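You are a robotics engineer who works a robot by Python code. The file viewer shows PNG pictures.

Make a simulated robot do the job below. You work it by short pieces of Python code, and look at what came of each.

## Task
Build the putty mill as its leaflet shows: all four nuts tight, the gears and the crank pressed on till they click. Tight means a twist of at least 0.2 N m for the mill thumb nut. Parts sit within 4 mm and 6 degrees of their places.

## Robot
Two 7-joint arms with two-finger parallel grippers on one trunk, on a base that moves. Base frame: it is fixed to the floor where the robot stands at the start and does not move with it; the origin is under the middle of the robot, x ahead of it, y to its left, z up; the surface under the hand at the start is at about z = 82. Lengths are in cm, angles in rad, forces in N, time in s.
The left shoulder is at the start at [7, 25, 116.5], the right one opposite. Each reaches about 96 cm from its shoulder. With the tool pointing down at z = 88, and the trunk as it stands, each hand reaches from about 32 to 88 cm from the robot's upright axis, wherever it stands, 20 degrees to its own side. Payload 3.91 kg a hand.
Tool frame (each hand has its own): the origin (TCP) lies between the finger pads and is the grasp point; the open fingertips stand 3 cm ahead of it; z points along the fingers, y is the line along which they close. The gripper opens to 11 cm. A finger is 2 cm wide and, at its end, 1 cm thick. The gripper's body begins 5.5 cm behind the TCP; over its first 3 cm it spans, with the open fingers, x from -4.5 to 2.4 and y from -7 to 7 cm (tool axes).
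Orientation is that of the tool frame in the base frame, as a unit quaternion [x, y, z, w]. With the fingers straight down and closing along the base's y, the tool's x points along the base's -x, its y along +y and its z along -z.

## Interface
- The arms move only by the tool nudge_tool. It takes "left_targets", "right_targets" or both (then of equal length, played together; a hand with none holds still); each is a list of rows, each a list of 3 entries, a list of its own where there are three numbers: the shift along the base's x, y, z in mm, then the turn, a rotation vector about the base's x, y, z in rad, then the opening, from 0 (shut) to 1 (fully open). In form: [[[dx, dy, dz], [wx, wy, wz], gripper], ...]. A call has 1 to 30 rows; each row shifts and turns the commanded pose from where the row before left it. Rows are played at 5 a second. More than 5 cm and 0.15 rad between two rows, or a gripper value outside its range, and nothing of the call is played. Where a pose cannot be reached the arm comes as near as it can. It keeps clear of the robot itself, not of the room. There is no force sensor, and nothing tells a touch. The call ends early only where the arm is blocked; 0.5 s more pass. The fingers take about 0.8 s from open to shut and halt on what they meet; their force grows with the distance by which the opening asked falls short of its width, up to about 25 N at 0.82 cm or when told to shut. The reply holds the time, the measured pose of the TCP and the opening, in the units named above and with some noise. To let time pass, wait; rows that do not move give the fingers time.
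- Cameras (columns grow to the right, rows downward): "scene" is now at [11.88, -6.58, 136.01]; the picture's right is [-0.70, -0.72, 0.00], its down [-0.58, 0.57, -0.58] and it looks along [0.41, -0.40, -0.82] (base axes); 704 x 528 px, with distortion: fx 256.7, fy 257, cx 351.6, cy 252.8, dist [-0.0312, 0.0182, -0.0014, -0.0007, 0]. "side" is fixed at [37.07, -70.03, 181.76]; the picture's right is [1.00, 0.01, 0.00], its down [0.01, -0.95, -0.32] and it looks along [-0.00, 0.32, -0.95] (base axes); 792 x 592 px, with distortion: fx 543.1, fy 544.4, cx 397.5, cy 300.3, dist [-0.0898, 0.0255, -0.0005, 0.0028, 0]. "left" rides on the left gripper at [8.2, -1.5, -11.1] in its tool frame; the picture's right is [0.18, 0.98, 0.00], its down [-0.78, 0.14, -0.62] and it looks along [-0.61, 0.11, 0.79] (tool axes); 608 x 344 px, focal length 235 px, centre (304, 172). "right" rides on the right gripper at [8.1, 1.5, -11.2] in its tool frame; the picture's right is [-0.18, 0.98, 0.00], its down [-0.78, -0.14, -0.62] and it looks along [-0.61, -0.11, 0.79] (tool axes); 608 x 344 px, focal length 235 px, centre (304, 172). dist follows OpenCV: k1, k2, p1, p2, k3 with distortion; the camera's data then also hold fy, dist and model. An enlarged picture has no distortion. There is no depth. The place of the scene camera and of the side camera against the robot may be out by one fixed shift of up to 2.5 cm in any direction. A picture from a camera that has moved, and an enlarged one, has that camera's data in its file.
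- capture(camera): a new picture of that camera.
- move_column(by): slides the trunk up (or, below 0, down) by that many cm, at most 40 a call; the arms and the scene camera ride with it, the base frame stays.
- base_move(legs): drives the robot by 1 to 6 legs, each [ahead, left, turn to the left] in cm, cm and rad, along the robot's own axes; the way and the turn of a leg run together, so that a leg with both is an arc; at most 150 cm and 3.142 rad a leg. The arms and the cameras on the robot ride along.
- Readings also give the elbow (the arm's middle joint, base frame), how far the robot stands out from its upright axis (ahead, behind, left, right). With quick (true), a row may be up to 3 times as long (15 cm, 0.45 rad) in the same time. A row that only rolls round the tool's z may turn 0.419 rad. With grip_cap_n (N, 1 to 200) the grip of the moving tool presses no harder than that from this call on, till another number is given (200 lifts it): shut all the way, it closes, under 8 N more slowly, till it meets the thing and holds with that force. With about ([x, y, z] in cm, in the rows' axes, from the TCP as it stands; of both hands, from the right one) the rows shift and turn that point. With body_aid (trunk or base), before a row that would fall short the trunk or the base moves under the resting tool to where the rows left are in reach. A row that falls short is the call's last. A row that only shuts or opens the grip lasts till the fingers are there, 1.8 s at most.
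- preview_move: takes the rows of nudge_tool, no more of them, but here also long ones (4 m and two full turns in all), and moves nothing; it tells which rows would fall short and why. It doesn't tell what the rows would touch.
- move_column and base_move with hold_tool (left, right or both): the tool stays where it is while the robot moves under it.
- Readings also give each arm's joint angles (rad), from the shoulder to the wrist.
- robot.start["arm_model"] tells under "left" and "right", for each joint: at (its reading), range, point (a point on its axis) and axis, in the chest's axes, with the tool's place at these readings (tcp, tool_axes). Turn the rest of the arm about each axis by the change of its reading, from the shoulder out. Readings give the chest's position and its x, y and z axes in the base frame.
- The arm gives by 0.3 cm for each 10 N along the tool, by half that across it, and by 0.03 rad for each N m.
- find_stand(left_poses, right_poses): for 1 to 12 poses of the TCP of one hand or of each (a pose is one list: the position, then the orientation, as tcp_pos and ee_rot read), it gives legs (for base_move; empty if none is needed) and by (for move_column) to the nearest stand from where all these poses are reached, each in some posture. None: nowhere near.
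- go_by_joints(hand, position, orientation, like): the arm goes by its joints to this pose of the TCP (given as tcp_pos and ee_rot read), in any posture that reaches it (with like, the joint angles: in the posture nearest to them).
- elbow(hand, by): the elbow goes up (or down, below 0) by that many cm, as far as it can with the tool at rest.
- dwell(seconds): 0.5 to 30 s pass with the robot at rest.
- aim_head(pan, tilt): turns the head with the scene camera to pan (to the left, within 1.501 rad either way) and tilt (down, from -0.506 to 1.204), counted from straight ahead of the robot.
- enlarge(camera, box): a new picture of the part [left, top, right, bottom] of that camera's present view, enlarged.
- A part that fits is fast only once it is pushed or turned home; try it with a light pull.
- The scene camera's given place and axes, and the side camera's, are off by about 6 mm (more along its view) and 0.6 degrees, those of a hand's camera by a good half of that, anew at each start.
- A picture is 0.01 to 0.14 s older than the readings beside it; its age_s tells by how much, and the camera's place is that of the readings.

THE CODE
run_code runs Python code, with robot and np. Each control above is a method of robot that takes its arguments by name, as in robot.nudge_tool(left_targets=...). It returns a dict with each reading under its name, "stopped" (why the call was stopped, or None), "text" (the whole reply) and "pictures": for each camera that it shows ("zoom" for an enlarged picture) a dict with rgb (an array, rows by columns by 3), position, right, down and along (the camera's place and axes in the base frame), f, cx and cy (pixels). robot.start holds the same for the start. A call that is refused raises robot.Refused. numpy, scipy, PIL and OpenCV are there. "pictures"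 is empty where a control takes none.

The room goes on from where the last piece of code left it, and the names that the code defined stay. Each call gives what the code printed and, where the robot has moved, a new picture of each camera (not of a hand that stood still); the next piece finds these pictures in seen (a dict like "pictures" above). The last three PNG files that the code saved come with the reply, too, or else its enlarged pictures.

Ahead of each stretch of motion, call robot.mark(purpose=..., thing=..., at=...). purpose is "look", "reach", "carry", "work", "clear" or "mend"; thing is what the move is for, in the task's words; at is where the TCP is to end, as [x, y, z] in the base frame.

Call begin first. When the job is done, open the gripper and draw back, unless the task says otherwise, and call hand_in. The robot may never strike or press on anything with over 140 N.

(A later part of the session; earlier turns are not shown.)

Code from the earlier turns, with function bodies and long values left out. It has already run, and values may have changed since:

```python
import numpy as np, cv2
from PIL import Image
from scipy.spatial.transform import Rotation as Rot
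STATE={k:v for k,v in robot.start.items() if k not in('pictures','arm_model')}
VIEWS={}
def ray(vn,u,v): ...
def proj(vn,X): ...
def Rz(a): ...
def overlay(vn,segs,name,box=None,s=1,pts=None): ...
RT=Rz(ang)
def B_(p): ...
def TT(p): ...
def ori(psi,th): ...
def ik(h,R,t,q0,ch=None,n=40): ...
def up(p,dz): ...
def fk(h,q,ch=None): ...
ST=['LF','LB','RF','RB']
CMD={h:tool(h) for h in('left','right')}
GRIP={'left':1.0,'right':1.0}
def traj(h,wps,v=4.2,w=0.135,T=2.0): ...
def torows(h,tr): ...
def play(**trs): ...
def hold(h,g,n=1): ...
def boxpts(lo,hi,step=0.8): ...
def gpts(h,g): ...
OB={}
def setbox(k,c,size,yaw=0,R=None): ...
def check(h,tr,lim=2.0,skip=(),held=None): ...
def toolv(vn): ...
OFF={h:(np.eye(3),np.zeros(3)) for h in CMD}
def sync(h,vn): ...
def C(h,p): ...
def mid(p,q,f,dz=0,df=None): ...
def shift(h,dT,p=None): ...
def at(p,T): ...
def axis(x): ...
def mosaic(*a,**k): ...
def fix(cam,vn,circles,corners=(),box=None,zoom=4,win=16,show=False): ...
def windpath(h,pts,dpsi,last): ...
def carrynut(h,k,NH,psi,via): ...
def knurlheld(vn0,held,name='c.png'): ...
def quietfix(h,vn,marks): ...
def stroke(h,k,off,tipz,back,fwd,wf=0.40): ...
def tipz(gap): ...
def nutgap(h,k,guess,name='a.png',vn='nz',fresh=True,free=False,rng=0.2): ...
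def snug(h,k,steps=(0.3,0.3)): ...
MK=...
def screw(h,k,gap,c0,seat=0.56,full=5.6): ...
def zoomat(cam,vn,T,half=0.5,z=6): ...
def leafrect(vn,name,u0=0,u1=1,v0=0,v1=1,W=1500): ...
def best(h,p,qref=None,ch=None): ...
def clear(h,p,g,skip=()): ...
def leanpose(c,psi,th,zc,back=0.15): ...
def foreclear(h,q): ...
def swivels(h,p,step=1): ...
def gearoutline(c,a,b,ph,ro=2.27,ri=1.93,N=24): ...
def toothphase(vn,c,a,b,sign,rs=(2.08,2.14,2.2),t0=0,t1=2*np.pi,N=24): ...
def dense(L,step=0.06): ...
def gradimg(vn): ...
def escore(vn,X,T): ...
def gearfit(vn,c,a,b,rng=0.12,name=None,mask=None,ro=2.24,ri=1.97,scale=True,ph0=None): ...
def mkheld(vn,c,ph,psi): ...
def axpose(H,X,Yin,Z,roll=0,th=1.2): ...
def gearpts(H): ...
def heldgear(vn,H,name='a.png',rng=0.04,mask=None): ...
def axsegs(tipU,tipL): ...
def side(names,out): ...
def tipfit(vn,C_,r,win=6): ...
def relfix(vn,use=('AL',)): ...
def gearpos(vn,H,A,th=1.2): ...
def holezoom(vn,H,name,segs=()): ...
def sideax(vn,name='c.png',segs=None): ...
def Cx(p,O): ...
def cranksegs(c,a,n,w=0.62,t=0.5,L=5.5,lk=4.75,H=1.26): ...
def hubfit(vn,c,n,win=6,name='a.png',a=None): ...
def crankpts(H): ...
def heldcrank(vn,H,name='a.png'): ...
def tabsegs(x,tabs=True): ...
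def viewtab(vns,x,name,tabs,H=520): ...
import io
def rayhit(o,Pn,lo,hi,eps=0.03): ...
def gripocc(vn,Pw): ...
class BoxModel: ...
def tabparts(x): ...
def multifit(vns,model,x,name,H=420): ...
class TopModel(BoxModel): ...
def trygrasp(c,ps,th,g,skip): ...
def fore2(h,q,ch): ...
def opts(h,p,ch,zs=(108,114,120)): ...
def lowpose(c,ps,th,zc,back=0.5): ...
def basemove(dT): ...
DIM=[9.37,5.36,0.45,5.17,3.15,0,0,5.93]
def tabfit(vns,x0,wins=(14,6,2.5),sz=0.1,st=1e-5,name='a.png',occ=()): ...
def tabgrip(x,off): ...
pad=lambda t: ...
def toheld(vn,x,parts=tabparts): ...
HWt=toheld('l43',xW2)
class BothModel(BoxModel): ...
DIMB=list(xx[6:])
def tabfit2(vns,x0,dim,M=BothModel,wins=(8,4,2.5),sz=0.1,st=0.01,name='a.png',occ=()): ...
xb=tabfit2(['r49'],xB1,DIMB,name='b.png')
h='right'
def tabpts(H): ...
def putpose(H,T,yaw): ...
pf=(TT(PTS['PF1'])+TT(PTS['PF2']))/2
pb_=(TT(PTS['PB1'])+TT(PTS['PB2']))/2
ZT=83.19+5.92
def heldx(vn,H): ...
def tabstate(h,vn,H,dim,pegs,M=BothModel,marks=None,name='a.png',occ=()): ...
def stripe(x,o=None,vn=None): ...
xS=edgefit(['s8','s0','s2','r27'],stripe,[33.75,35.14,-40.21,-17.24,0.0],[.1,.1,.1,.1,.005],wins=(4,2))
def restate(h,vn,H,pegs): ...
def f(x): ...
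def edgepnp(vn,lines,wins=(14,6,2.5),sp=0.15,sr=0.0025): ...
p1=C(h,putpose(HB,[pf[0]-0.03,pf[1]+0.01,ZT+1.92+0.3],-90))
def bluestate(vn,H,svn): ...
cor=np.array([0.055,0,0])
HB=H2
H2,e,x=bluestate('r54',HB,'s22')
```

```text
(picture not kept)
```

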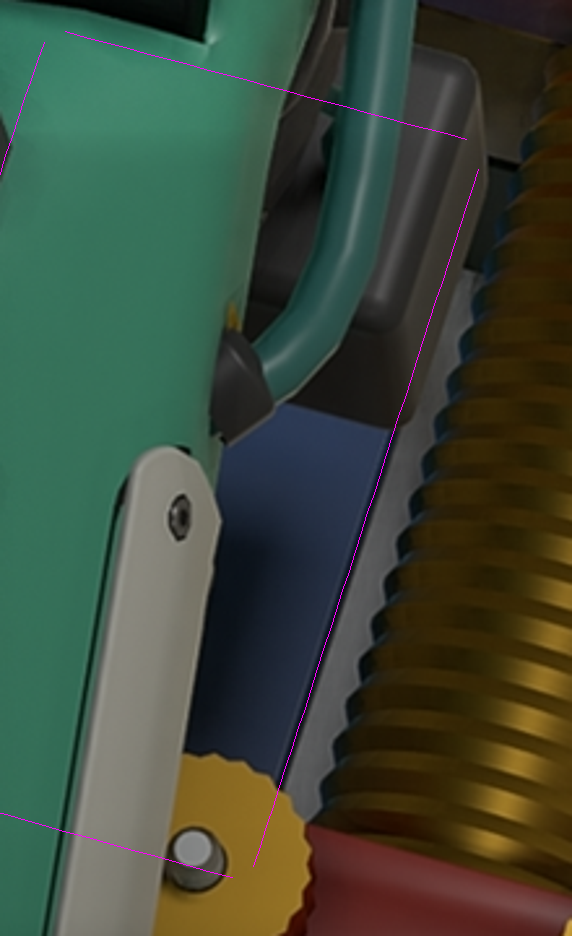

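```python
setbox('BTplate',[37.03,-28.73,88.93],[5.4,9.4,0.42]); setbox('BTpost',[37.03,-28.73,86],[3.2,5.2,5.6]); setbox('tabL',[37.03,-25.53,89.5],[1.7,.55,.75]); setbox('tabR',[37.03,-31.93,89.5],[1.7,.55,.75])
def gparts(x):
    L,W,Hh=x[6:9]; return RT@Rot.from_rotvec([x[4],x[5],0]).as_matrix()@Rz(x[3]),B_(x[:3]),[((-L/2,-W/2,-Hh),(L/2,W/2,0))]
class GuideModel(BoxModel):
    def __init__(s,slot=True,**k): BoxModel.__init__(s,gparts,step=0.12,trim=0.12,silonly=False,**k); s.slot=slot; s.sv={}
    def __call__(s,x,o,vn):
        L=BoxModel.__call__(s,x,o,vn)
        if s.slot:
            R,t,_=gparts(x); a,b=x[9]/2,x[10]/2; u=np.linspace(-1,1,10)[:,None]*0.88; v=np.linspace(-1,1,4)[:,None]*0.7
            S=[(u*[a,0,0]+[0,k*b,0])@R.T+t for k in(1,-1)]+[(v*[0,b,0]+[k*a,0,0])@R.T+t for k in(1,-1)]
            if vn not in s.sv: s.sv[vn]=[~gripocc(vn,l) for l in S]
            L=L+[l[m] for l,m in zip(S,s.sv[vn]) if m.sum()>=3]
        return L
sgG=[.2,.2,.1,.03,1e-5,1e-5,.1,.1,.1,.1,.1]
mG=GuideModel(); xO1=edgefit2(['r7','r8','s0'],mG,[72.05,-58.09,83.23,np.deg2rad(53),0,0,4.2,1.3,1.4,1.7,0.6],sgG,wins=(6,3,2)); print(np.round(xO1,3),np.rad2deg(xO1[3])); multifit(['r7','r8','s0'],mG,xO1,'a.png')
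mG=GuideModel(); xO2=edgefit2(['r7','r8','s0'],mG,[77.27,-54.61,83.23,np.deg2rad(100),0,0,4.2,1.3,1.4,1.7,0.6],sgG,wins=(6,3,2)); print(np.round(xO2,3),np.rad2deg(xO2[3])); multifit(['r7','r8','s0'],mG,xO2,'b.png')
```

```text
edges 504 inl 0.96 med 0.25
[ 72.035 -58.074  83.342   0.916   0.     -0.      4.127   1.273   1.36    1.677   0.592] 52.46507835573412
edges 479 inl 1.00 med 0.20
[ 77.348 -54.557  83.256   1.734   0.     -0.      4.17    1.3     1.324   1.687   0.598] 99.33401067936228
at 420 s; pictures: a.png, b.png
```

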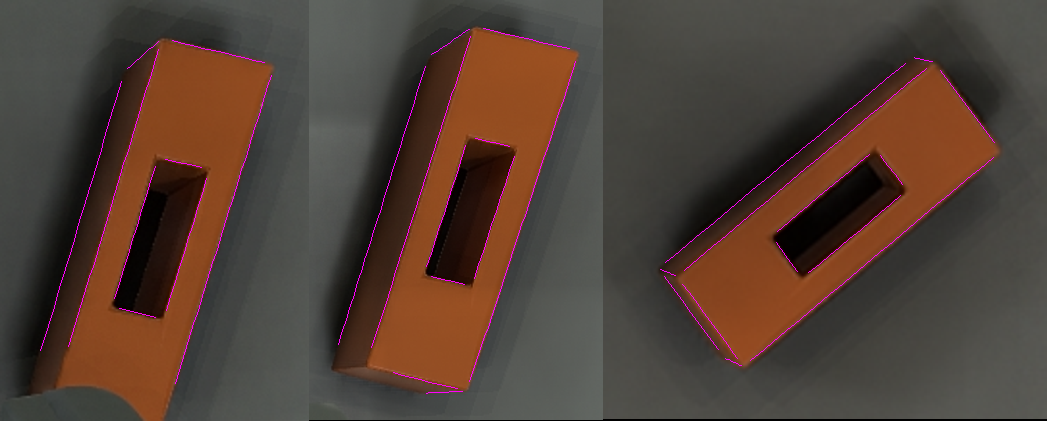

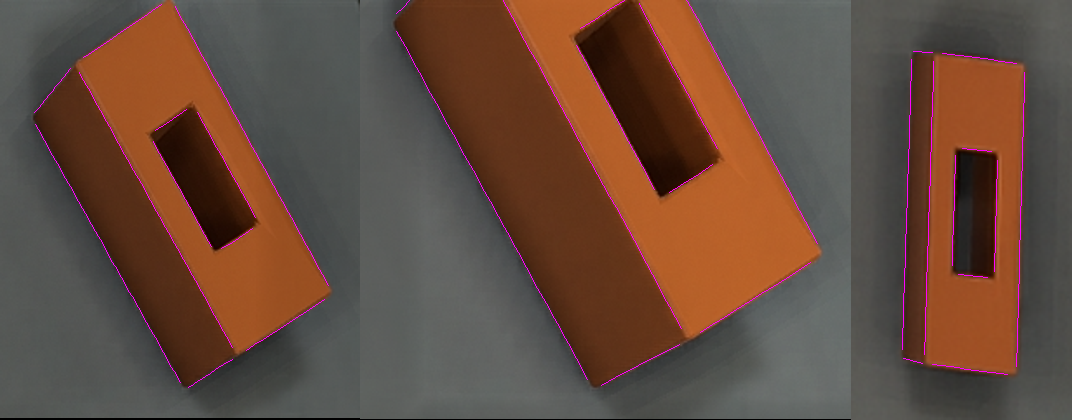

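```python
GD=[4.18,1.29,1.38,1.69,0.6]; OB.pop('WT',None)
OFF['right']=(OFF['right'][0],B_([0.38,0.30,-0.60]))
def true(h,tr): return [(R_,t_-OFF[h][1],g) for R_,t_,g in tr]
h='right'; pgO=lowpose(xO1[:2],52.5,-20,82.13,0.8); pa=C(h,up(pgO,3.0)); a=TT(pa[1]); print(np.round(a,1))
pr=shift(h,[0,0,0.2]); rel=[(*pr,0.0),(*pr,1.0)]
sv=(CMD[h],GRIP[h]); CMD[h]=pr; GRIP[h]=1.0; p0=pr
W=[(shift(h,[-0.3,0,3.5]),1.0,2.2),(at(mid(p0,pa,0.04),[35.8,-30,100]),0.8),(at(mid(p0,pa,0.3),[40,-43,101]),0.5),(at(mid(p0,pa,0.75),[52,-60.5,98]),0.3),(at(mid(p0,pa,0.97),[65,-62.5,93]),0.27),(at(pa,a+[-0.6,-0.8,2]),0.27),(pa,0.27,2.0)]
trR=traj(h,W); CMD[h],GRIP[h]=sv; check(h,true(h,trR),lim=3)
h='left'; p0=CMD[h]; pl=C(h,putpose(HWt,[pb_[0]+1.7,pb_[1],ZT+1.92+0.9],-90)); b=TT(pl[1]); print(np.round(b,2))
W=[(shift(h,[0.2,-0.2,2.4]),0,1.6),(at(mid(p0,pl,0.2),[40.5,1,b[2]+0.8]),0),(at(mid(p0,pl,0.8),[50.5,-10,b[2]+0.9]),0),(at(pl,[52.4,-17,b[2]+0.6]),0),(at(pl,[52.2,b[1]+2,b[2]+0.2]),0,3.2),(pl,0,1.5)]
trL=traj(h,W); check(h,true(h,trL),lim=2.5,held=tabpts(HWt))
n=max(len(trR),len(trL)); trL=hold('left',0,n-len(trL))+trL
def armpts(h,tr):
    q=np.array(STATE[h+'_joint angles']); out=[]
    for R_,t_,g in tr:
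        q,_=ik(h,R_,t_,q); P=fk(h,q)[2]; b,f=gpts(h,g); out.append(np.vstack([b[::7]@R_.T+t_,np.linspace(P[3],P[5],10)]))
    return out
from scipy.spatial.distance import cdist
print('hands apart',[round(cdist(x_,y_).min()) for x_,y_ in zip(armpts('left',trL),armpts('right',trR))])
r=robot.preview_move(left_targets=torows('left',hold('left',0,2)+trL),right_targets=torows('right',rel+trR)); print(r['text'])
```

```text
[ 71.9 -58.5  87.7]
right 20 rows; near: {('body', 'LF'): (2.01, 0), ('body', 'RF'): (1.98, 0), ('body', 'nLF'): (2.41, 0), ('body', 'nRF'): (2.37, 0), ('fing', 'LF'): (2.17, 0), ('fing', 'RF'): (2.18, 0), ('fing', 'G1'): (1.89, 0), ('fing', 'G2'): (1.86, 0), ('fing', 'Y2'): (0.92, 0), ('fing', 'Y1'): (0.99, 0), ('fing', 'R1'): (1.0, 0), ('fing', 'R2'): (1.0, 0), ('fing', 'nLF'): (1.14, 0), ('fing', 'nRF'): (1.16, 0), ('fing', 'gearK'): (2.81, 0), ('fing', 'gearW'): (2.97, 0), ('fing', 'BTplate'): (0.77, 0), ('fing', 'BTpost'): (2.87, 0), ('fing', 'tabL'): (2.02, 1), ('fing', 'tabR'): (1.99, 0), ('body', 'leaf'): (2.53, 19), ('fing', 'O1'): (2.08, 19)} | joint margin 0.16 (4, 6) end q [ 1.07  0.82 -1.25  1.24  1.44 -1.1  -0.49]
[ 50.48 -28.42  94.14]
left 15 rows; near: {('held', 'table'): (0.38, 0), ('held', 'Y1'): (0.71, 14), ('held', 'R1'): (0.67, 14), ('held', 'PB1'): (0.83, 14), ('held', 'PB2'): (0.82, 14), ('held', 'LB'): (1.91, 14), ('held', 'Y2'): (0.65, 14), ('held', 'R2'): (0.72, 14), ('held', 'nLB'): (1.84, 14), ('held', 'RB'): (1.94, 14), ('held', 'nRB'): (1.87, 14), ('held', 'rolG'): (2.46, 14)} | joint margin 0.33 (4, 1) end q [ 1.51  0.19 -1.82  1.62 -1.65  1.31 -1.78]
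hands apart [18, 18, 19, 21, 24, 28, 32, 34, 36, 37, 37, 38, 37, 34, 32, 30, 27, 26, 25, 25]
every row is in reach
at 420 s; pictures: scene, side
```

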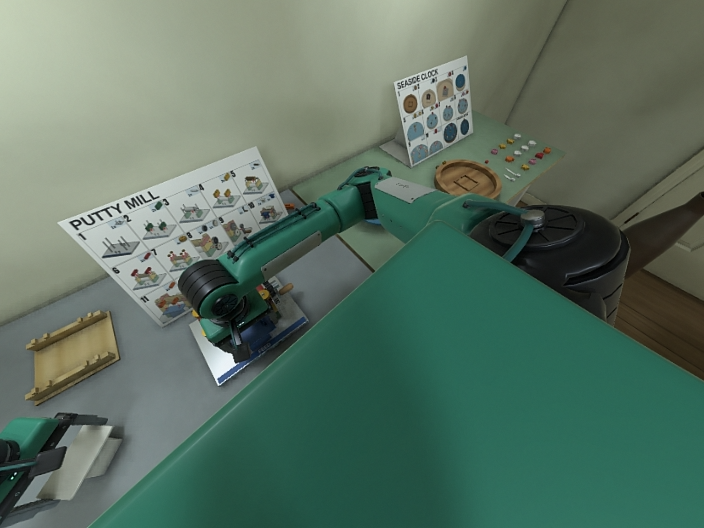

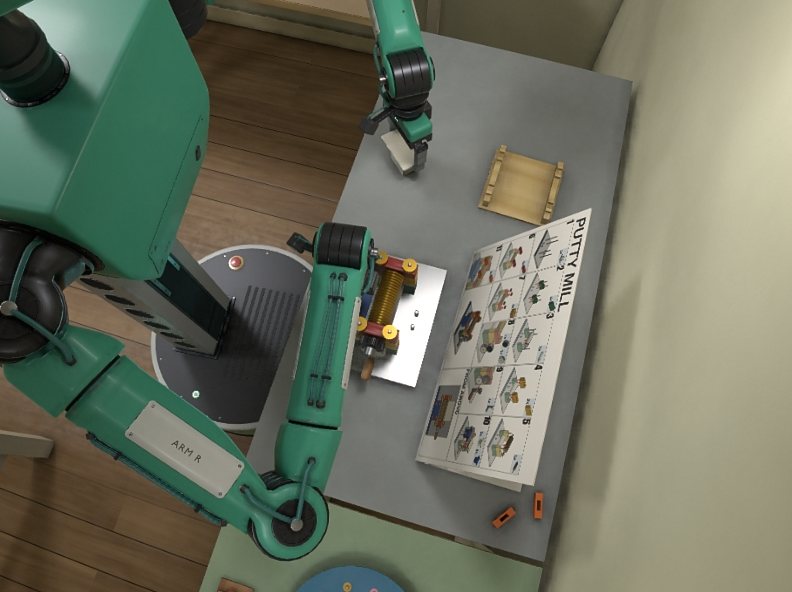

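```python
robot.mark(purpose='clear',thing='blue feed table',at=[float(x) for x in pr[1]])
play(right=rel)
robot.mark(purpose='carry',thing='white table',at=[float(x) for x in putpose(HWt,[pb_[0],pb_[1],ZT],-90)[1]])
play(left=trL,right=trR)
h='left'; fix(h,'l44',MK+ST,[],box=[0,0,608,240],zoom=4,win=20,show=True)
V=VIEWS['l44']; Image.fromarray(V['rgb']).resize((V['rgb'].shape[1]*3//4,V['rgb'].shape[0]*3//4),Image.LANCZOS).save('c.png')
x=tabfit2(['l44'],heldx('l44',HWt),DIM,TopModel,wins=(4,2.5),sz=0.05,st=0.004,name='a.png',occ=['rolG']); H2=toheld('l44',x); e,x=restate(h,'l44',H2,pb_)
```

```text
t 421.0 right tcpT [ 36.49 -28.79  91.05] err mm [-3.7  -3.78  5.94] mrad [-1.6  0.6 -1.8] w 11.02 q [ 1.03  0.44 -1.48  2.11  1.07 -1.69  1.7 ] chest z 125.59
t 426.2 left tcpT [ 50.12 -28.61  93.99] err mm [-3.55 -1.92 -1.52] mrad [ 0.9 -0.9 -4.9] w 9.35 q [ 1.52  0.21 -1.83  1.65 -1.65  1.31 -1.77] chest z 125.34
t 426.2 right tcpT [ 71.49 -58.89  88.39] err mm [-3.87 -4.17  6.99] mrad [ 0.3  2.5 -1.8] w 2.98 q [ 1.12  0.84 -1.33  1.26  1.47 -1.07 -0.47] chest z 125.34
l44 pnp 6 pts, median err 0.22 [] [0.9 0.7 0.2] [-1.6  1.8 -2.6]
    ['L08', 'L20', 'L21', 'PB2', 'LB', 'RB']
edges 128 inl 0.97 med 0.20
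['l44'] [ 49.545 -28.561  91.932] yaw -89.97 tilt [4.8 4.7]
l44 held c [ 0.563 -0.013  1.952] up in tool mrad [-5.2 -6.3] long axis [-0.004 -1.     0.006]
top [ 49.545 -28.561  91.932] post bottom - pegs top mm [14.79  1.53  8.99] yaw err deg 0.03 tilt [4.8 4.7] true-cmd [-3.71 -1.27 -2.57]
at 426 s; pictures: scene, right, left, side, b.png, c.png, a.png
```

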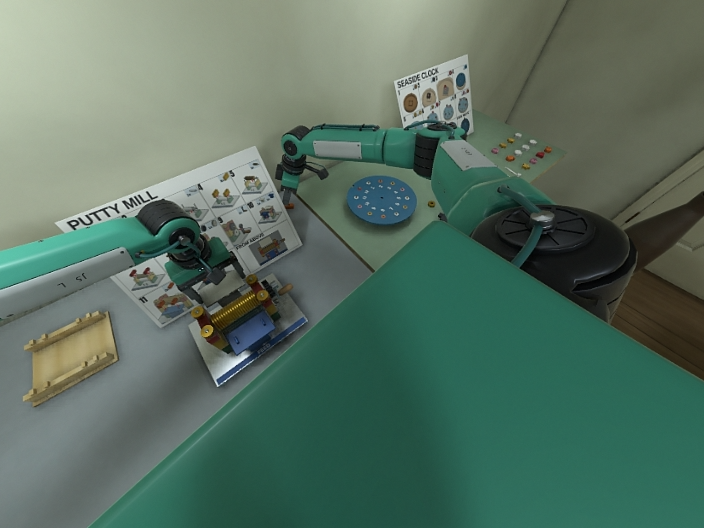

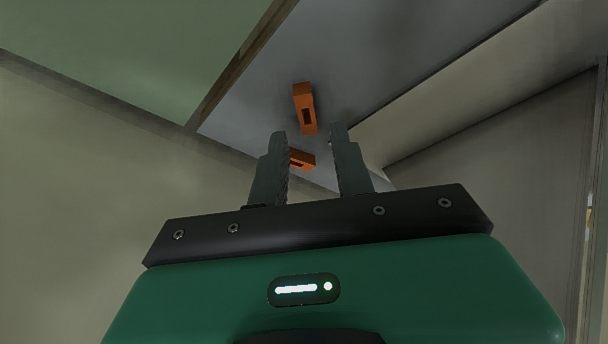

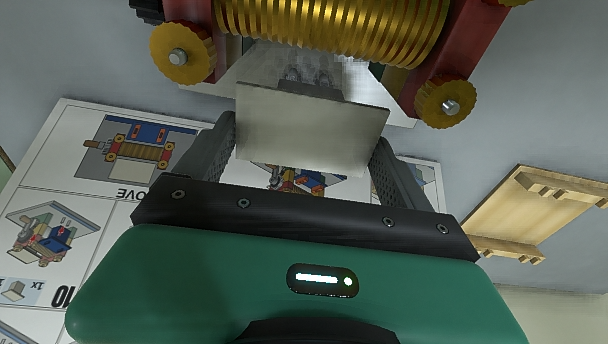

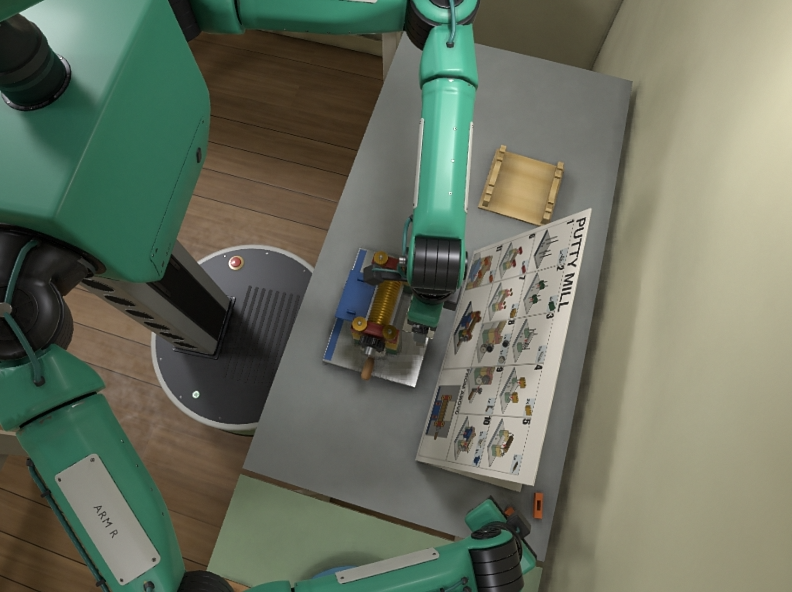

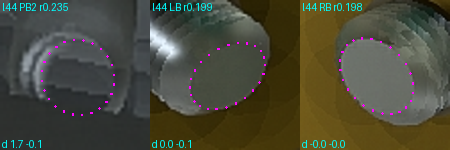

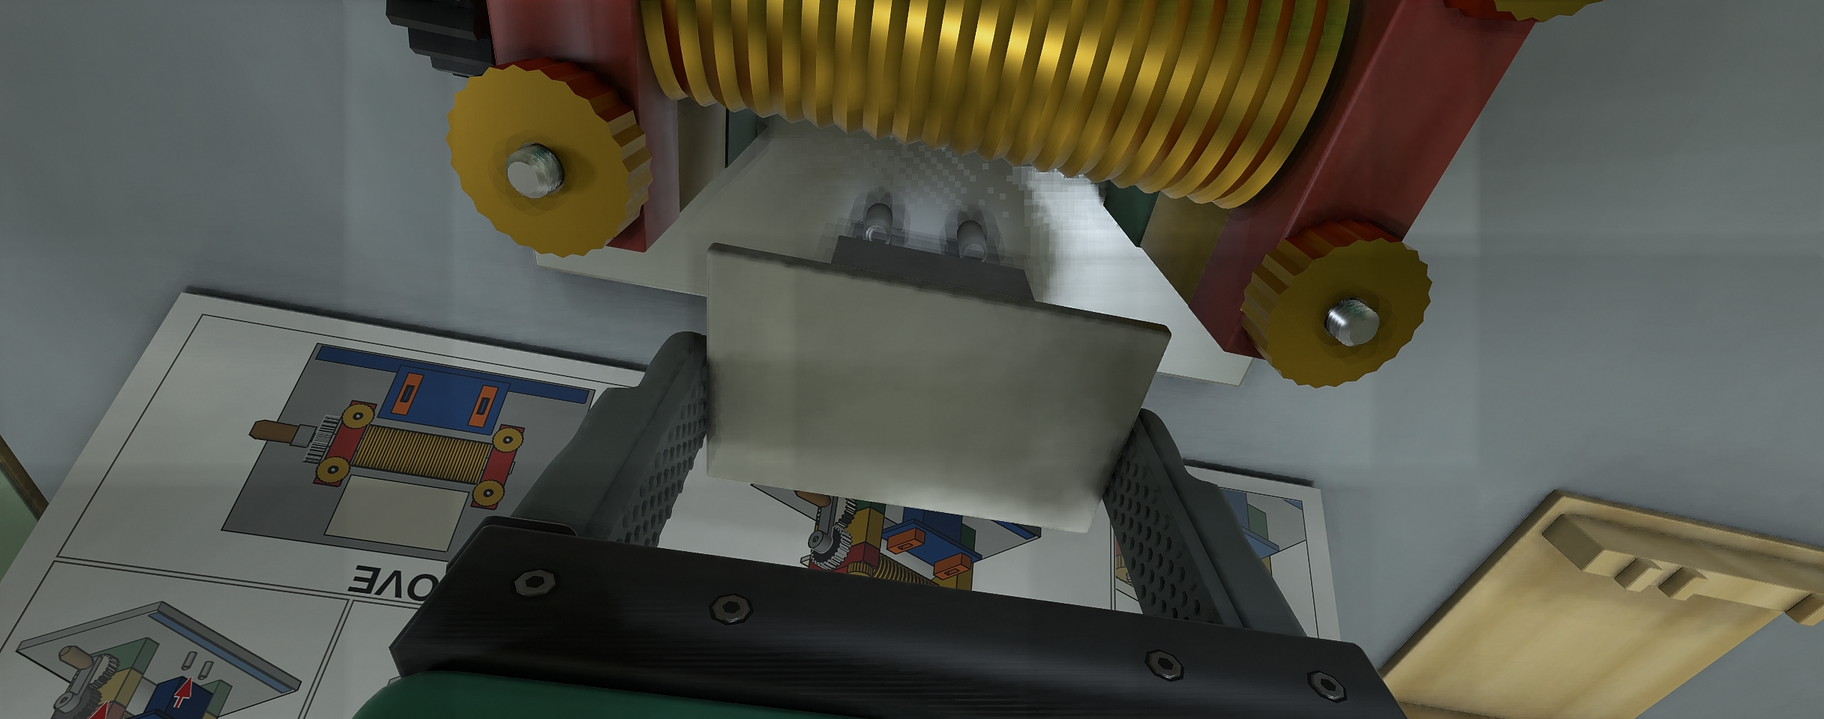

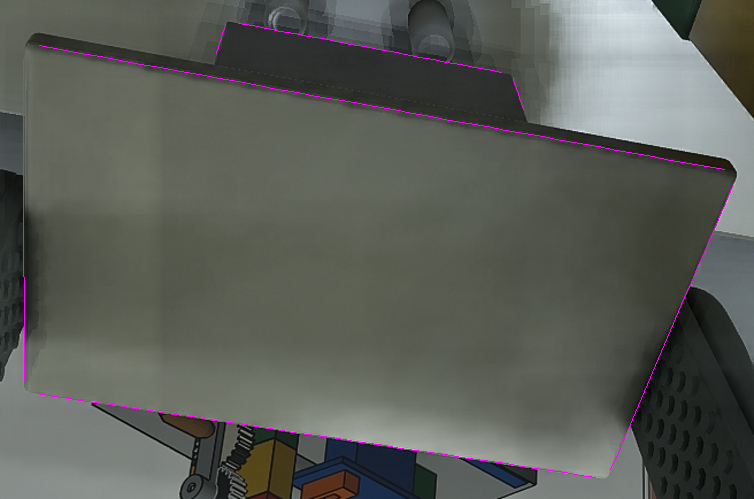

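```python
x=tabfit2(['l44'],heldx('l44',H2),DIMB,BothModel,wins=(4,2.5),sz=0.05,st=0.004,name=None); H3=toheld('l44',x); e,x=restate(h,'l44',H3,pb_)
HWt=H3; sync(h,'l44')
p1=C(h,putpose(HWt,[pb_[0],pb_[1],ZT+1.92+0.3],-90))
play(left=traj(h,[(shift(h,[0.4,0,0.25],p1),0,0.9),(p1,0,0.4)],T=1.5))
def whitestate(vn,H):
    fix('left',vn,ST,[],box=[0,0,608,240],zoom=4,win=16); x=tabfit2([vn],heldx(vn,H),DIMB,BothModel,wins=(3,2),sz=0.03,st=0.003,name='a.png',occ=['rolG']); H2=toheld(vn,x); e,x=restate('left',vn,H2,pb_); return H2,e,x
H2,e,x=whitestate('l45',HWt)
```

```text
edges 124 inl 0.96 med 0.24
['l44'] [ 49.514 -28.563  91.949] yaw -90.05 tilt [ 4.9 -0.2]
l44 held c [ 0.595 -0.015  1.936] up in tool mrad [-0.3 -6.4] long axis [-0.002 -1.     0.006]
top [ 49.514 -28.563  91.949] post bottom - pegs top mm [14.77  1.52  9.16] yaw err deg -0.05 tilt [ 4.9 -0.2] true-cmd [-3.71 -1.27 -2.57]
offset cmd-true mm [3.71 1.27 2.57] mrad [0.6 1.4 6.8]
t 427.3 left tcpT [ 48.74 -28.73  93.2 ] err mm [-2.65 -2.02 -3.23] mrad [ 1.1  4.3 -7.7] w 9.35 q [ 1.51  0.22 -1.83  1.69 -1.67  1.3  -1.74] chest z 125.34
l45 pnp 6 pts, median err 0.38 [] [1.  0.7 0.8] [-0.7  1.9 -1.8]
    ['L12', 'L20', 'L21', 'LF', 'LB', 'RB']
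edges 57 inl 0.98 med 0.16
['l45'] [ 48.06  -28.67   91.327] yaw -90.18 tilt [-0.5  6.7]
l45 held c [ 0.591 -0.015  1.939] up in tool mrad [-0.7 -6.4] long axis [-0.    -1.     0.006]
top [ 48.06  -28.67   91.327] post bottom - pegs top mm [-0.18  0.12  2.94] yaw err deg -0.18 tilt [-0.5  6.7] true-cmd [-3.4  -1.11 -2.59]
at 427 s; pictures: scene, left, side, t.png, a.png
```

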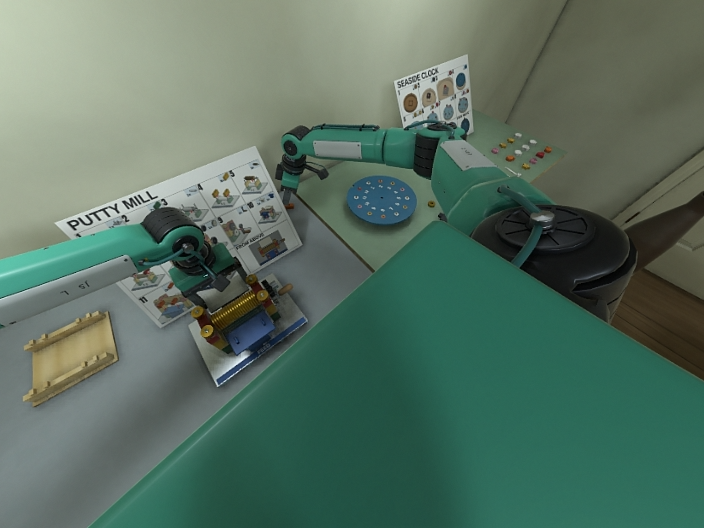

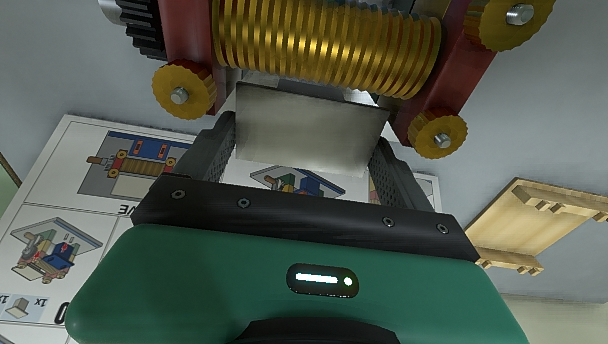

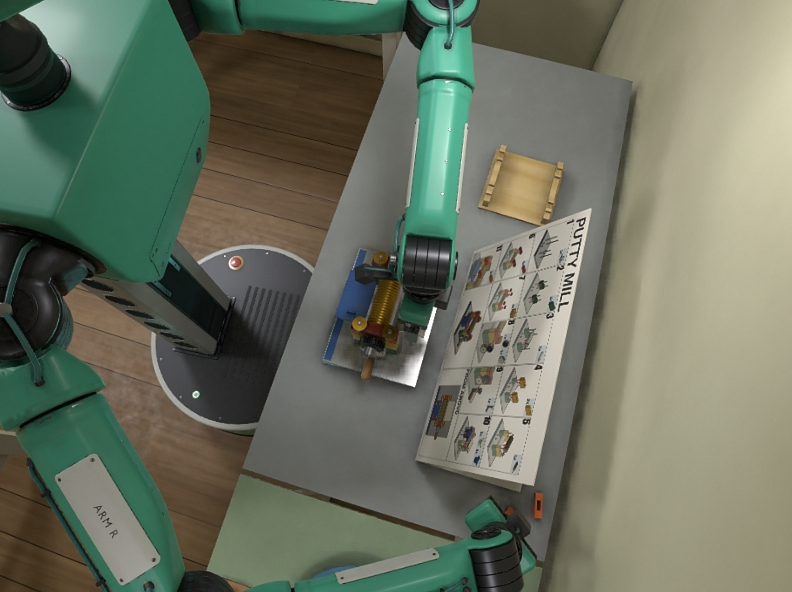

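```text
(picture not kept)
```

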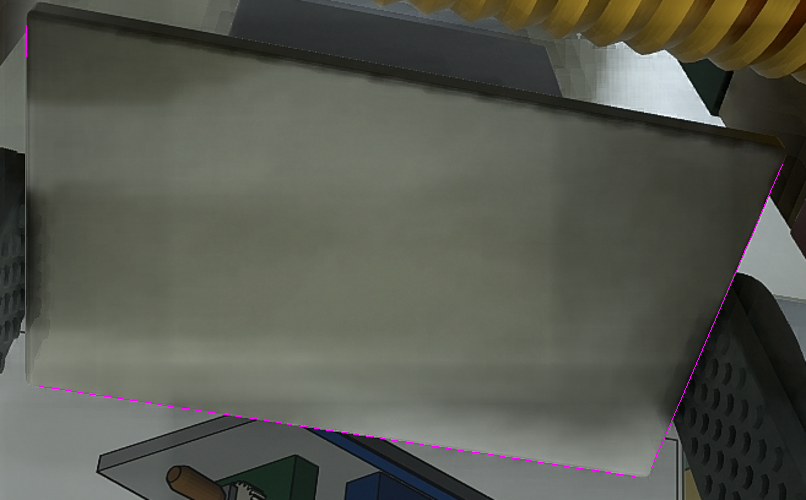

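```python
play(left=traj(h,[(shift(h,[0.01,-0.01,-1.0]),0,0.3)],T=1.5))
H2,e,x=whitestate('l46',HWt)
if e[2]<-0.58 and np.abs(H2['c']-HWt['c']).max()<0.06:
    D=1.92+e[2]+0.2
    play(left=traj(h,[(shift(h,[-e[0]/2,-e[1]/2,-0.85]),0,0.45),(shift(h,[-e[0]/2,-e[1]/2,-D]),0,0.25)],T=1.5))
    H2,e,x=whitestate('l47',HWt)
else: print('not engaged')
```

```text
t 428.6 left tcpT [ 48.66 -28.75  92.29] err mm [-3.55 -2.03 -2.33] mrad [ 1.1  4.3 -7.7] w 9.35 q [ 1.49  0.21 -1.84  1.68 -1.68  1.29 -1.74] chest z 125.34
l46 pnp 5 pts, median err 0.38 [] [ 0.   1.  -0.3] [-0.9  1.7 -1.1]
    ['L20', 'L21', 'LF', 'LB', 'RB']
edges 55 inl 0.98 med 0.02
['l46'] [ 48.028 -28.685  90.375] yaw -90.20 tilt [-0.6  6.2]
l46 held c [ 0.593 -0.017  1.943] up in tool mrad [-0.3 -6.4] long axis [ 0.    -1.     0.006]
top [ 48.028 -28.685  90.375] post bottom - pegs top mm [-0.47 -0.03 -6.58] yaw err deg -0.20 tilt [-0.6  6.2] true-cmd [-3.82 -1.13 -2.09]
t 429.9 left tcpT [ 48.7  -28.75  91.03] err mm [-3.38 -2.04 -0.31] mrad [ 1.6  0.4 -7.7] w 9.35 q [ 1.48  0.21 -1.85  1.67 -1.7   1.27 -1.74] chest z 125.54
l47 pnp 5 pts, median err 0.44 [] [-0.7  0.   1.4] [-0.3  2.7 -0.8]
    ['L20', 'L21', 'LF', 'LB', 'RB']
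edges 50 inl 1.00 med 0.22
['l47'] [ 48.027 -28.719  89.14 ] yaw -90.15 tilt [1.4 4.6]
l47 held c [ 0.6   -0.016  1.936] up in tool mrad [-0.1 -7.4] long axis [-0.001 -1.     0.007]
top [ 48.027 -28.719  89.14 ] post bottom - pegs top mm [ -0.39  -0.26 -18.93] yaw err deg -0.15 tilt [1.4 4.6] true-cmd [-4.01 -1.53  0.13]
at 430 s; pictures: scene, left, side, t.png, a.png
```

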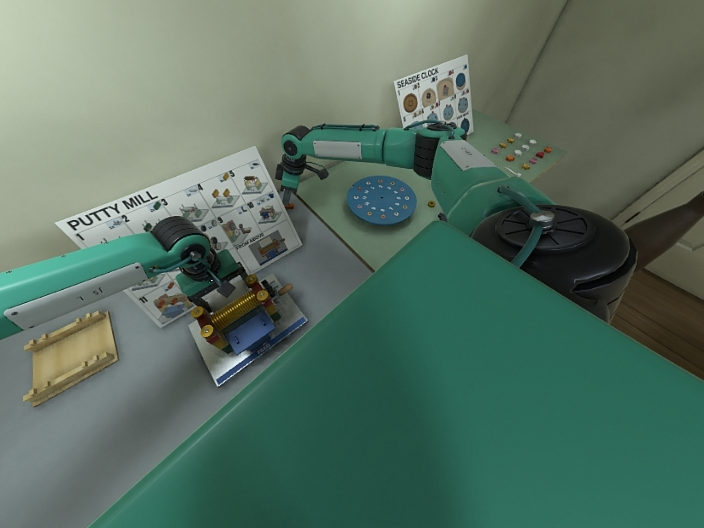

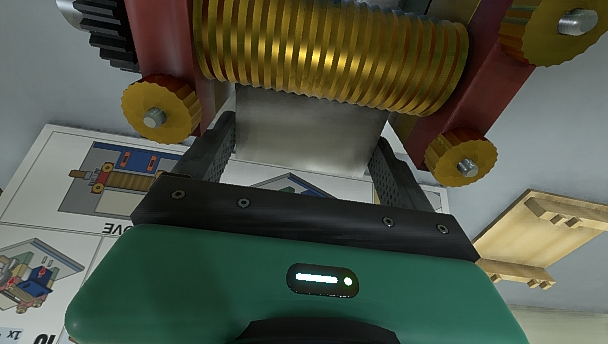

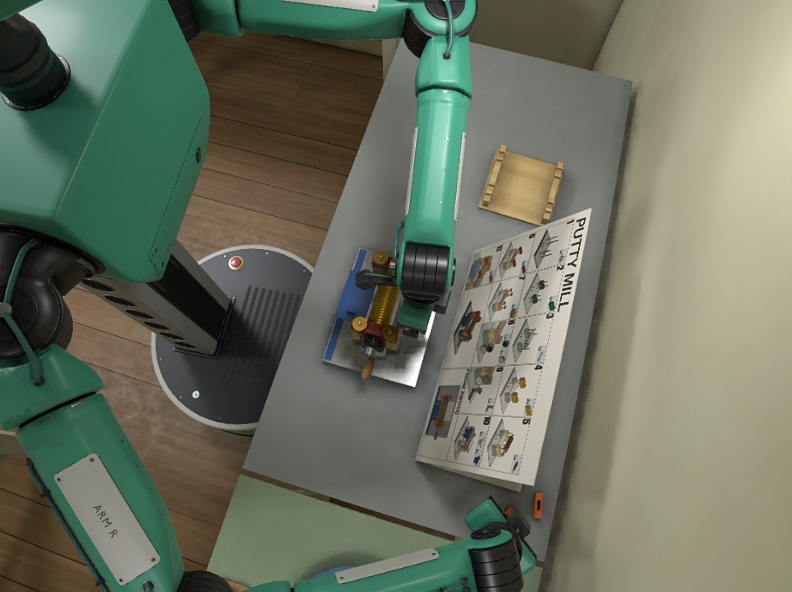

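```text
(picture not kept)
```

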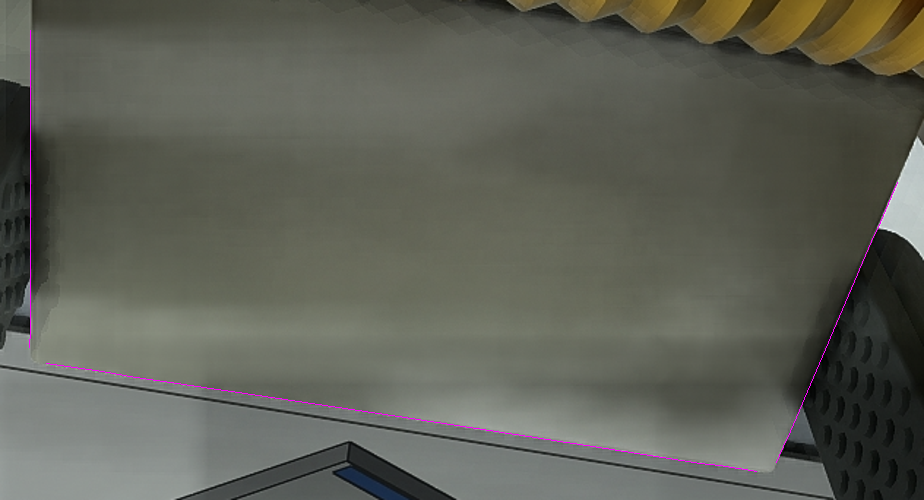

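```python
setbox('WTplate',[48.03,-28.7,88.93],[5.4,9.4,0.42])
def gfit(vns,x0,wins=(10,5,2.5),sz=0.05,st=1e-5,sy=.03,name='a.png',occ=(),sxy=.25):
    m=GuideModel(occ=occ); x=edgefit2(vns,m,list(x0[:6])+GD,[sxy,sxy,sz,sy,st,st]+[1e-5]*5,wins=wins)
    print(vns,np.round(x[:3],3),'yaw %.2f'%np.rad2deg(x[3]),'tilt',np.round(x[4:6]*1000,1))
    if name: multifit(vns,m,x,name,H=600)
    return x
mosaic('right',[200,40,420,220],6,'r55'); sync('right','r55'); xO1[2]=83.23
x1=gfit(['r55'],xO1,wins=(20,10,5,3),sz=0.15); print(np.round(TT(toolv('r55')[1]),2))
h='left'; pr=shift(h,[0,0,0.2]); relL=[(*pr,0.0),(*pr,1.0)]
sv=(CMD[h],GRIP[h]); CMD[h]=pr; GRIP[h]=1.0; p0=pr; pk=(ori(20,0),B_([47,4,103]))
trL=traj(h,[(shift(h,[0.3,0,3.5]),1.0,2.2),(at(p0,[50,-27,100.5]),1.0),(at(mid(p0,pk,0.4),[49.5,-16,103]),1.0),(pk,1.0)]); CMD[h],GRIP[h]=sv; check(h,true(h,trL),lim=3)
```

```text
offset cmd-true mm [ 5.32  3.7  -8.05] mrad [ 0.3 -1.1  2.3]
edges 193 inl 0.71 med 0.37
['r55'] [ 72.068 -57.997  83.356] yaw 52.22 tilt [0. 0.]
[ 71.34 -58.85  88.5 ]
left 13 rows; near: {('body', 'LB'): (1.87, 0), ('body', 'RB'): (1.95, 0), ('body', 'nLB'): (2.29, 0), ('body', 'nRB'): (2.36, 0), ('fing', 'LB'): (2.09, 0), ('fing', 'RB'): (2.12, 0), ('fing', 'G1'): (1.77, 0), ('fing', 'G2'): (1.85, 0), ('fing', 'Y2'): (0.98, 0), ('fing', 'Y1'): (1.06, 0), ('fing', 'R1'): (1.05, 0), ('fing', 'R2'): (1.09, 0), ('fing', 'nLB'): (1.21, 0), ('fing', 'nRB'): (1.24, 0), ('fing', 'gearK'): (2.87, 0), ('fing', 'WTplate'): (0.78, 0)} | joint margin 0.52 (4, 11) end q [ 1.69  1.01 -1.82  1.99 -1.58  1.41 -1.91]
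at 430 s; pictures: t.png, a.png
```

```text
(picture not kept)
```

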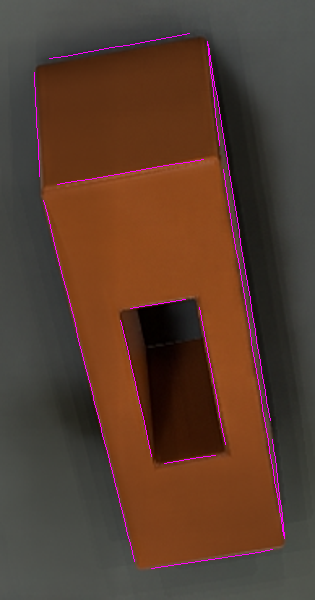

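```python
m=GuideModel(); xx=edgefit2(['r55'],m,list(x1[:6])+[4.18,1.29,1.3,1.69,0.6],[.2,.2,.15,.03,1e-5,1e-5,.01,.02,.1,.02,.02],wins=(6,3)); print(np.round(xx,3)); multifit(['r55'],m,xx,'a.png',H=600)
GD=[4.18,1.29,round(xx[8],2),1.69,0.6]; x1=xx[:6]
pgO=lowpose(x1[:2],np.rad2deg(x1[3]),-20,x1[2]-GD[2]+0.28,0.8); print(np.round(TT(pgO[1]),2),clear('right',pgO,0.24,['table']))
trR=traj('right',[(C('right',up(pgO,1.0)),0.24,1.2),(C('right',pgO),0.22,0.6)],T=1.5); print(len(trR))
```

```text
edges 190 inl 0.78 med 0.28
[ 72.066 -58.     83.357   0.911   0.     -0.      4.18    1.299   1.326   1.684   0.594]
[ 71.52 -58.7   85.47] {('fing', 'O1'): 0.64}
5
at 430 s; pictures: a.png
```

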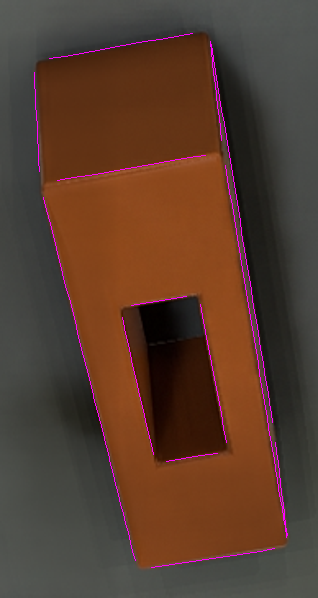

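```python
robot.mark(purpose='clear',thing='white table',at=[float(x) for x in pk[1]])
play(left=relL+trL)
h='right'; mosaic('right',[200,40,420,220],6,'r56'); sync('right','r56'); x1=gfit(['r56'],x1,wins=(20,10,5,3),sz=0.15,name=None)
pgO=lowpose(x1[:2],np.rad2deg(x1[3]),-20,x1[2]-GD[2]+0.26,0.8)
robot.mark(purpose='reach',thing='orange guide',at=[float(x) for x in pgO[1]])
play(right=traj('right',[(C('right',up(pgO,1.0)),0.24,1.2),(C('right',pgO),0.22,0.6)],T=1.5)+[(*C('right',pgO),0.0)])
mosaic('right',[200,40,420,220],6,'r57'); sync('right','r57'); x2=gfit(['r57'],x1,wins=(20,10,5,3),sz=0.1,st=0.004); HO=toheld('r57',x2,lambda x:gparts(list(x[:6])+GD))
```

```text
t 434.2 left tcpT [ 46.6    3.71 102.94] err mm [-4.02 -2.93 -0.6 ] mrad [-1.2  3.8 -7.2] w 11.0 q [ 1.67  1.01 -1.8   2.   -1.58  1.42 -1.91] chest z 125.6
offset cmd-true mm [ 4.34  1.88 -7.33] mrad [1.1 0.6 2.3]
edges 174 inl 0.88 med 0.25
['r56'] [ 72.139 -57.962  83.314] yaw 52.21 tilt [0. 0.]
t 436.6 right tcpT [ 71.63 -58.93  85.35] err mm [-3.97 -4.53  6.78] mrad [ 7.8 -5.8  2.3] w 1.18 q [ 1.08  0.81 -1.32  1.21  1.47 -1.02 -0.51] chest z 125.6
offset cmd-true mm [ 4.13  1.8  -8.03] mrad [-5.8  4.  -1.9]
edges 96 inl 0.74 med 0.39
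['r57'] [ 72.203 -57.93   83.384] yaw 51.95 tilt [1.1 1.2]
r57 held c [-0.143 -0.026  2.284] up in tool mrad [-348.9   -0. ] long axis [-0.937 -0.009  0.349]
at 437 s; pictures: scene, right, left, side, t.png, a.png
```

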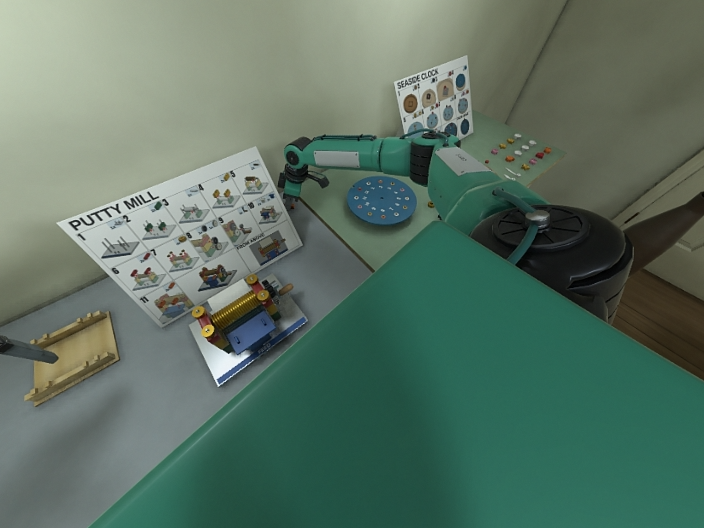

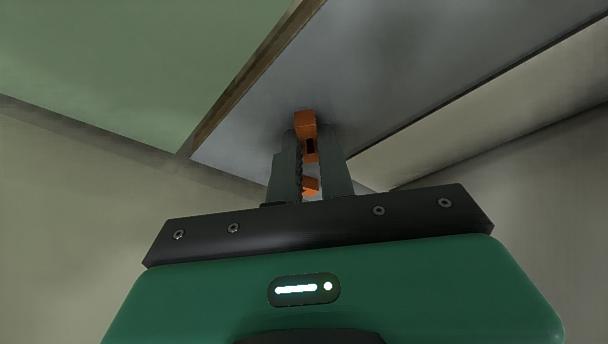

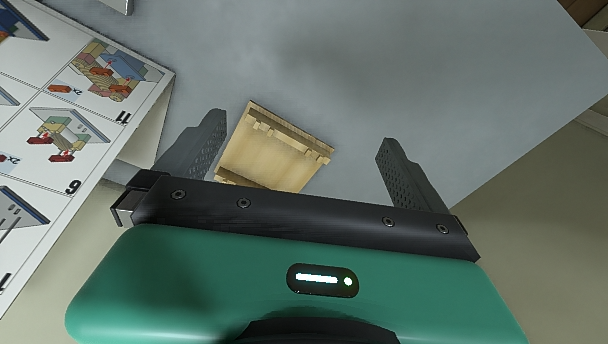

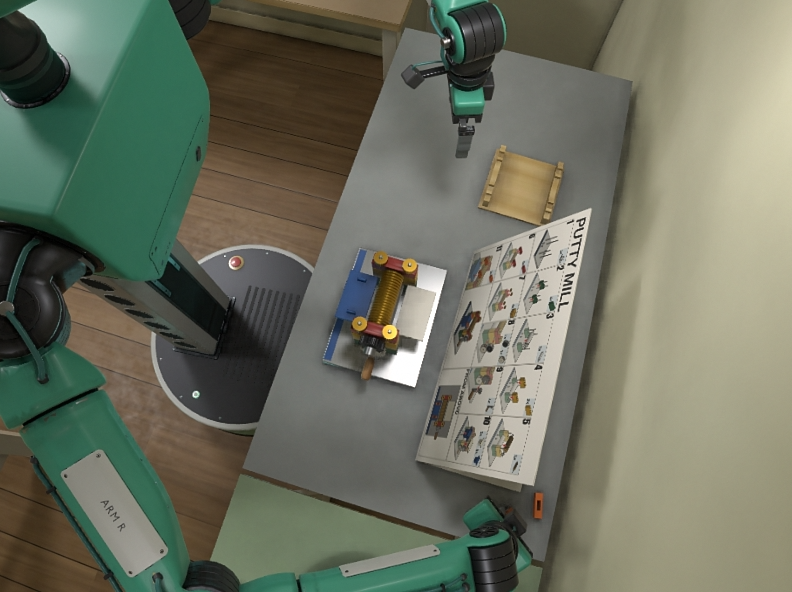

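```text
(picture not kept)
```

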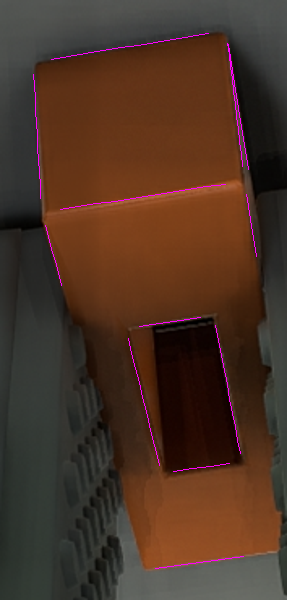

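```python
fix('side','s23',ST,['Sb','Sd'],box=[310,230,480,420],zoom=6,win=4)
xBp=tabfit2(['s23'],[37.03,-28.73,89.12,-np.pi/2,0,0],DIMB,wins=(4,2),sz=0.01,st=1e-5,name=None,occ=['nRF','R2','nLF'])
def tabtop(x,xt,s):
    R,t,_=tabparts(list(xt[:6])+DIMB); d,oy,Ht,a,b=x; u=np.linspace(-1,1,10)[:,None]*0.85; v=np.linspace(-1,1,3)[:,None]*0.6; c=np.array([s*d,oy,Ht])
    return [(c+u*[0,a,0]+[k*b,0,0])@R.T+t for k in(1,-1)]+[(c+v*[b,0,0]+[0,k*a,0])@R.T+t for k in(1,-1)]
def tabwire(xt,s,d=3.2,Ht=0.8,ch=0.14,a=0.8,b=0.25):
    R,t,_=tabparts(list(xt[:6])+DIMB); ring=lambda a,b,z:np.array([[s*d+i*b,j*a,z] for i,j in((1,1),(1,-1),(-1,-1),(-1,1),(1,1))])@R.T+t
    return [(ring(a,b,0),'cyan'),(ring(a,b,Ht-ch),'yellow'),(ring(a-ch,b-ch,Ht),'magenta')]
ims=[]
xb49=tabfit2(['r49'],xb,DIMB,name=None)
for vn,xt in(('r49',xb49),('s23',xBp)):
    for s in(1,-1):
        S=tabwire(xt,s); U=proj(vn,np.vstack([q_ for q_,_ in S])); c=U.mean(0); m_=np.abs(U-c).max()*1.3; b=io.BytesIO(); b.name='x.png'
        sv=VIEWS[vn]['rgb']; VIEWS[vn]['rgb']=(255*(sv/255.)**0.6).astype(np.uint8); overlay(vn,S,b,box=(c[0]-m_,c[1]-m_,c[0]+m_,c[1]+m_),s=230/m_); VIEWS[vn]['rgb']=sv; ims.append(b)
side(ims,'a.png')
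h='right'; OB.pop('O1',None)
def gpts_(H): return boxpts((-2.1,-.65,-1.4),(2.1,.65,0),0.3)@H['F'].T+H['c']
OFFb=(np.eye(3),B_([0.40,0.28,-0.60]))
p0=CMD[h]; pa=Cx(putpose(HO,[37.03-0.3,-31.93,89.13+0.8+1.38+0.9],0),OFFb); a=TT(pa[1]); print(np.round(a,2))
W=[(shift(h,[-0.6,-0.8,3]),0,2.0),(at(mid(p0,pa,0.03),[65,-62.5,93]),0),(at(mid(p0,pa,0.3),[52,-59,97]),0),(at(mid(p0,pa,0.75),[38,-46,99]),0),(at(mid(p0,pa,0.97),[34.6,-35,98]),0),(at(pa,a+[-0.8,-0.2,1.5]),0,2.6),(pa,0,1.2)]
tr=traj(h,W); check(h,[(R_,t_-OFFb[1],g) for R_,t_,g in tr],lim=2.5,held=gpts_(HO)); r=robot.preview_move(right_targets=torows(h,tr)); print(r['text'])
```

```text
s23 pnp 12 pts, median err 0.20 [] [ 0.3 -0.2 -0. ] [0.2 0.3 0. ]
    ['L04', 'L08', 'L12', 'L13', 'L16', 'L17', 'LF', 'LB', 'RF', 'RB', 'Sb', 'Sd']
edges 96 inl 0.99 med 0.07
['s23'] [ 37.079 -28.74   89.121] yaw -90.15 tilt [0. 0.]
edges 156 inl 0.99 med 0.22
['r49'] [ 46.696 -52.061  87.709] yaw -76.16 tilt [ 0.2 -2. ]
[ 36.2  -31.63  93.7 ]
right 20 rows; near: {('fing', 'table'): (0.76, 0), ('held', 'table'): (0.41, 0), ('held', 'nRF'): (0.92, 16), ('fing', 'nRF'): (1.68, 19), ('held', 'RF'): (2.07, 16), ('held', 'R2'): (0.76, 16), ('fing', 'R2'): (1.26, 19), ('held', 'Y2'): (1.15, 17), ('fing', 'Y2'): (1.28, 19), ('fing', 'tabR'): (1.29, 19), ('held', 'rolG'): (1.72, 19), ('held', 'tabR'): (0.93, 19), ('fing', 'BTplate'): (2.0, 19), ('held', 'BTplate'): (1.67, 19), ('held', 'BTpost'): (2.01, 19), ('fing', 'BTpost'): (2.34, 19), ('held', 'rolS'): (2.46, 19)} | joint margin 0.00 (4, 12) end q [ 0.99  0.48 -1.5   2.33  0.7  -1.86  1.78]
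right hand would fall short: row 13, 14 (row 13: joint 4 at its end (1 is at the shoulder); short by 1.0 cm and 0.017 rad; another posture of the arm reaches the last pose; with body_aid the robot looks for a place from which the rows are in reach)
at 437 s; pictures: scene, side, t.png, a.png
```

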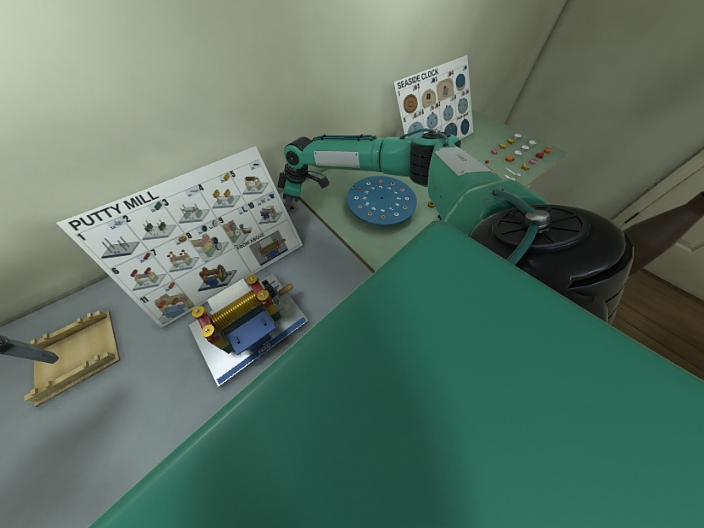

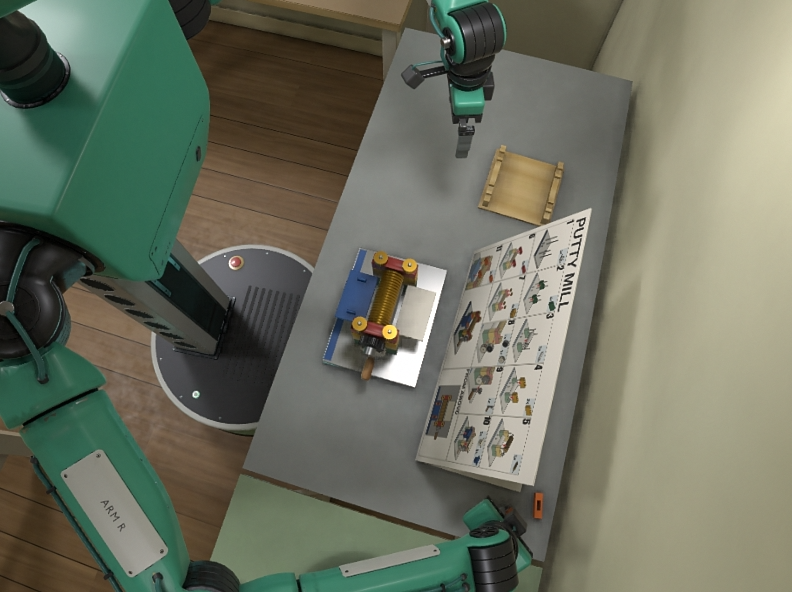

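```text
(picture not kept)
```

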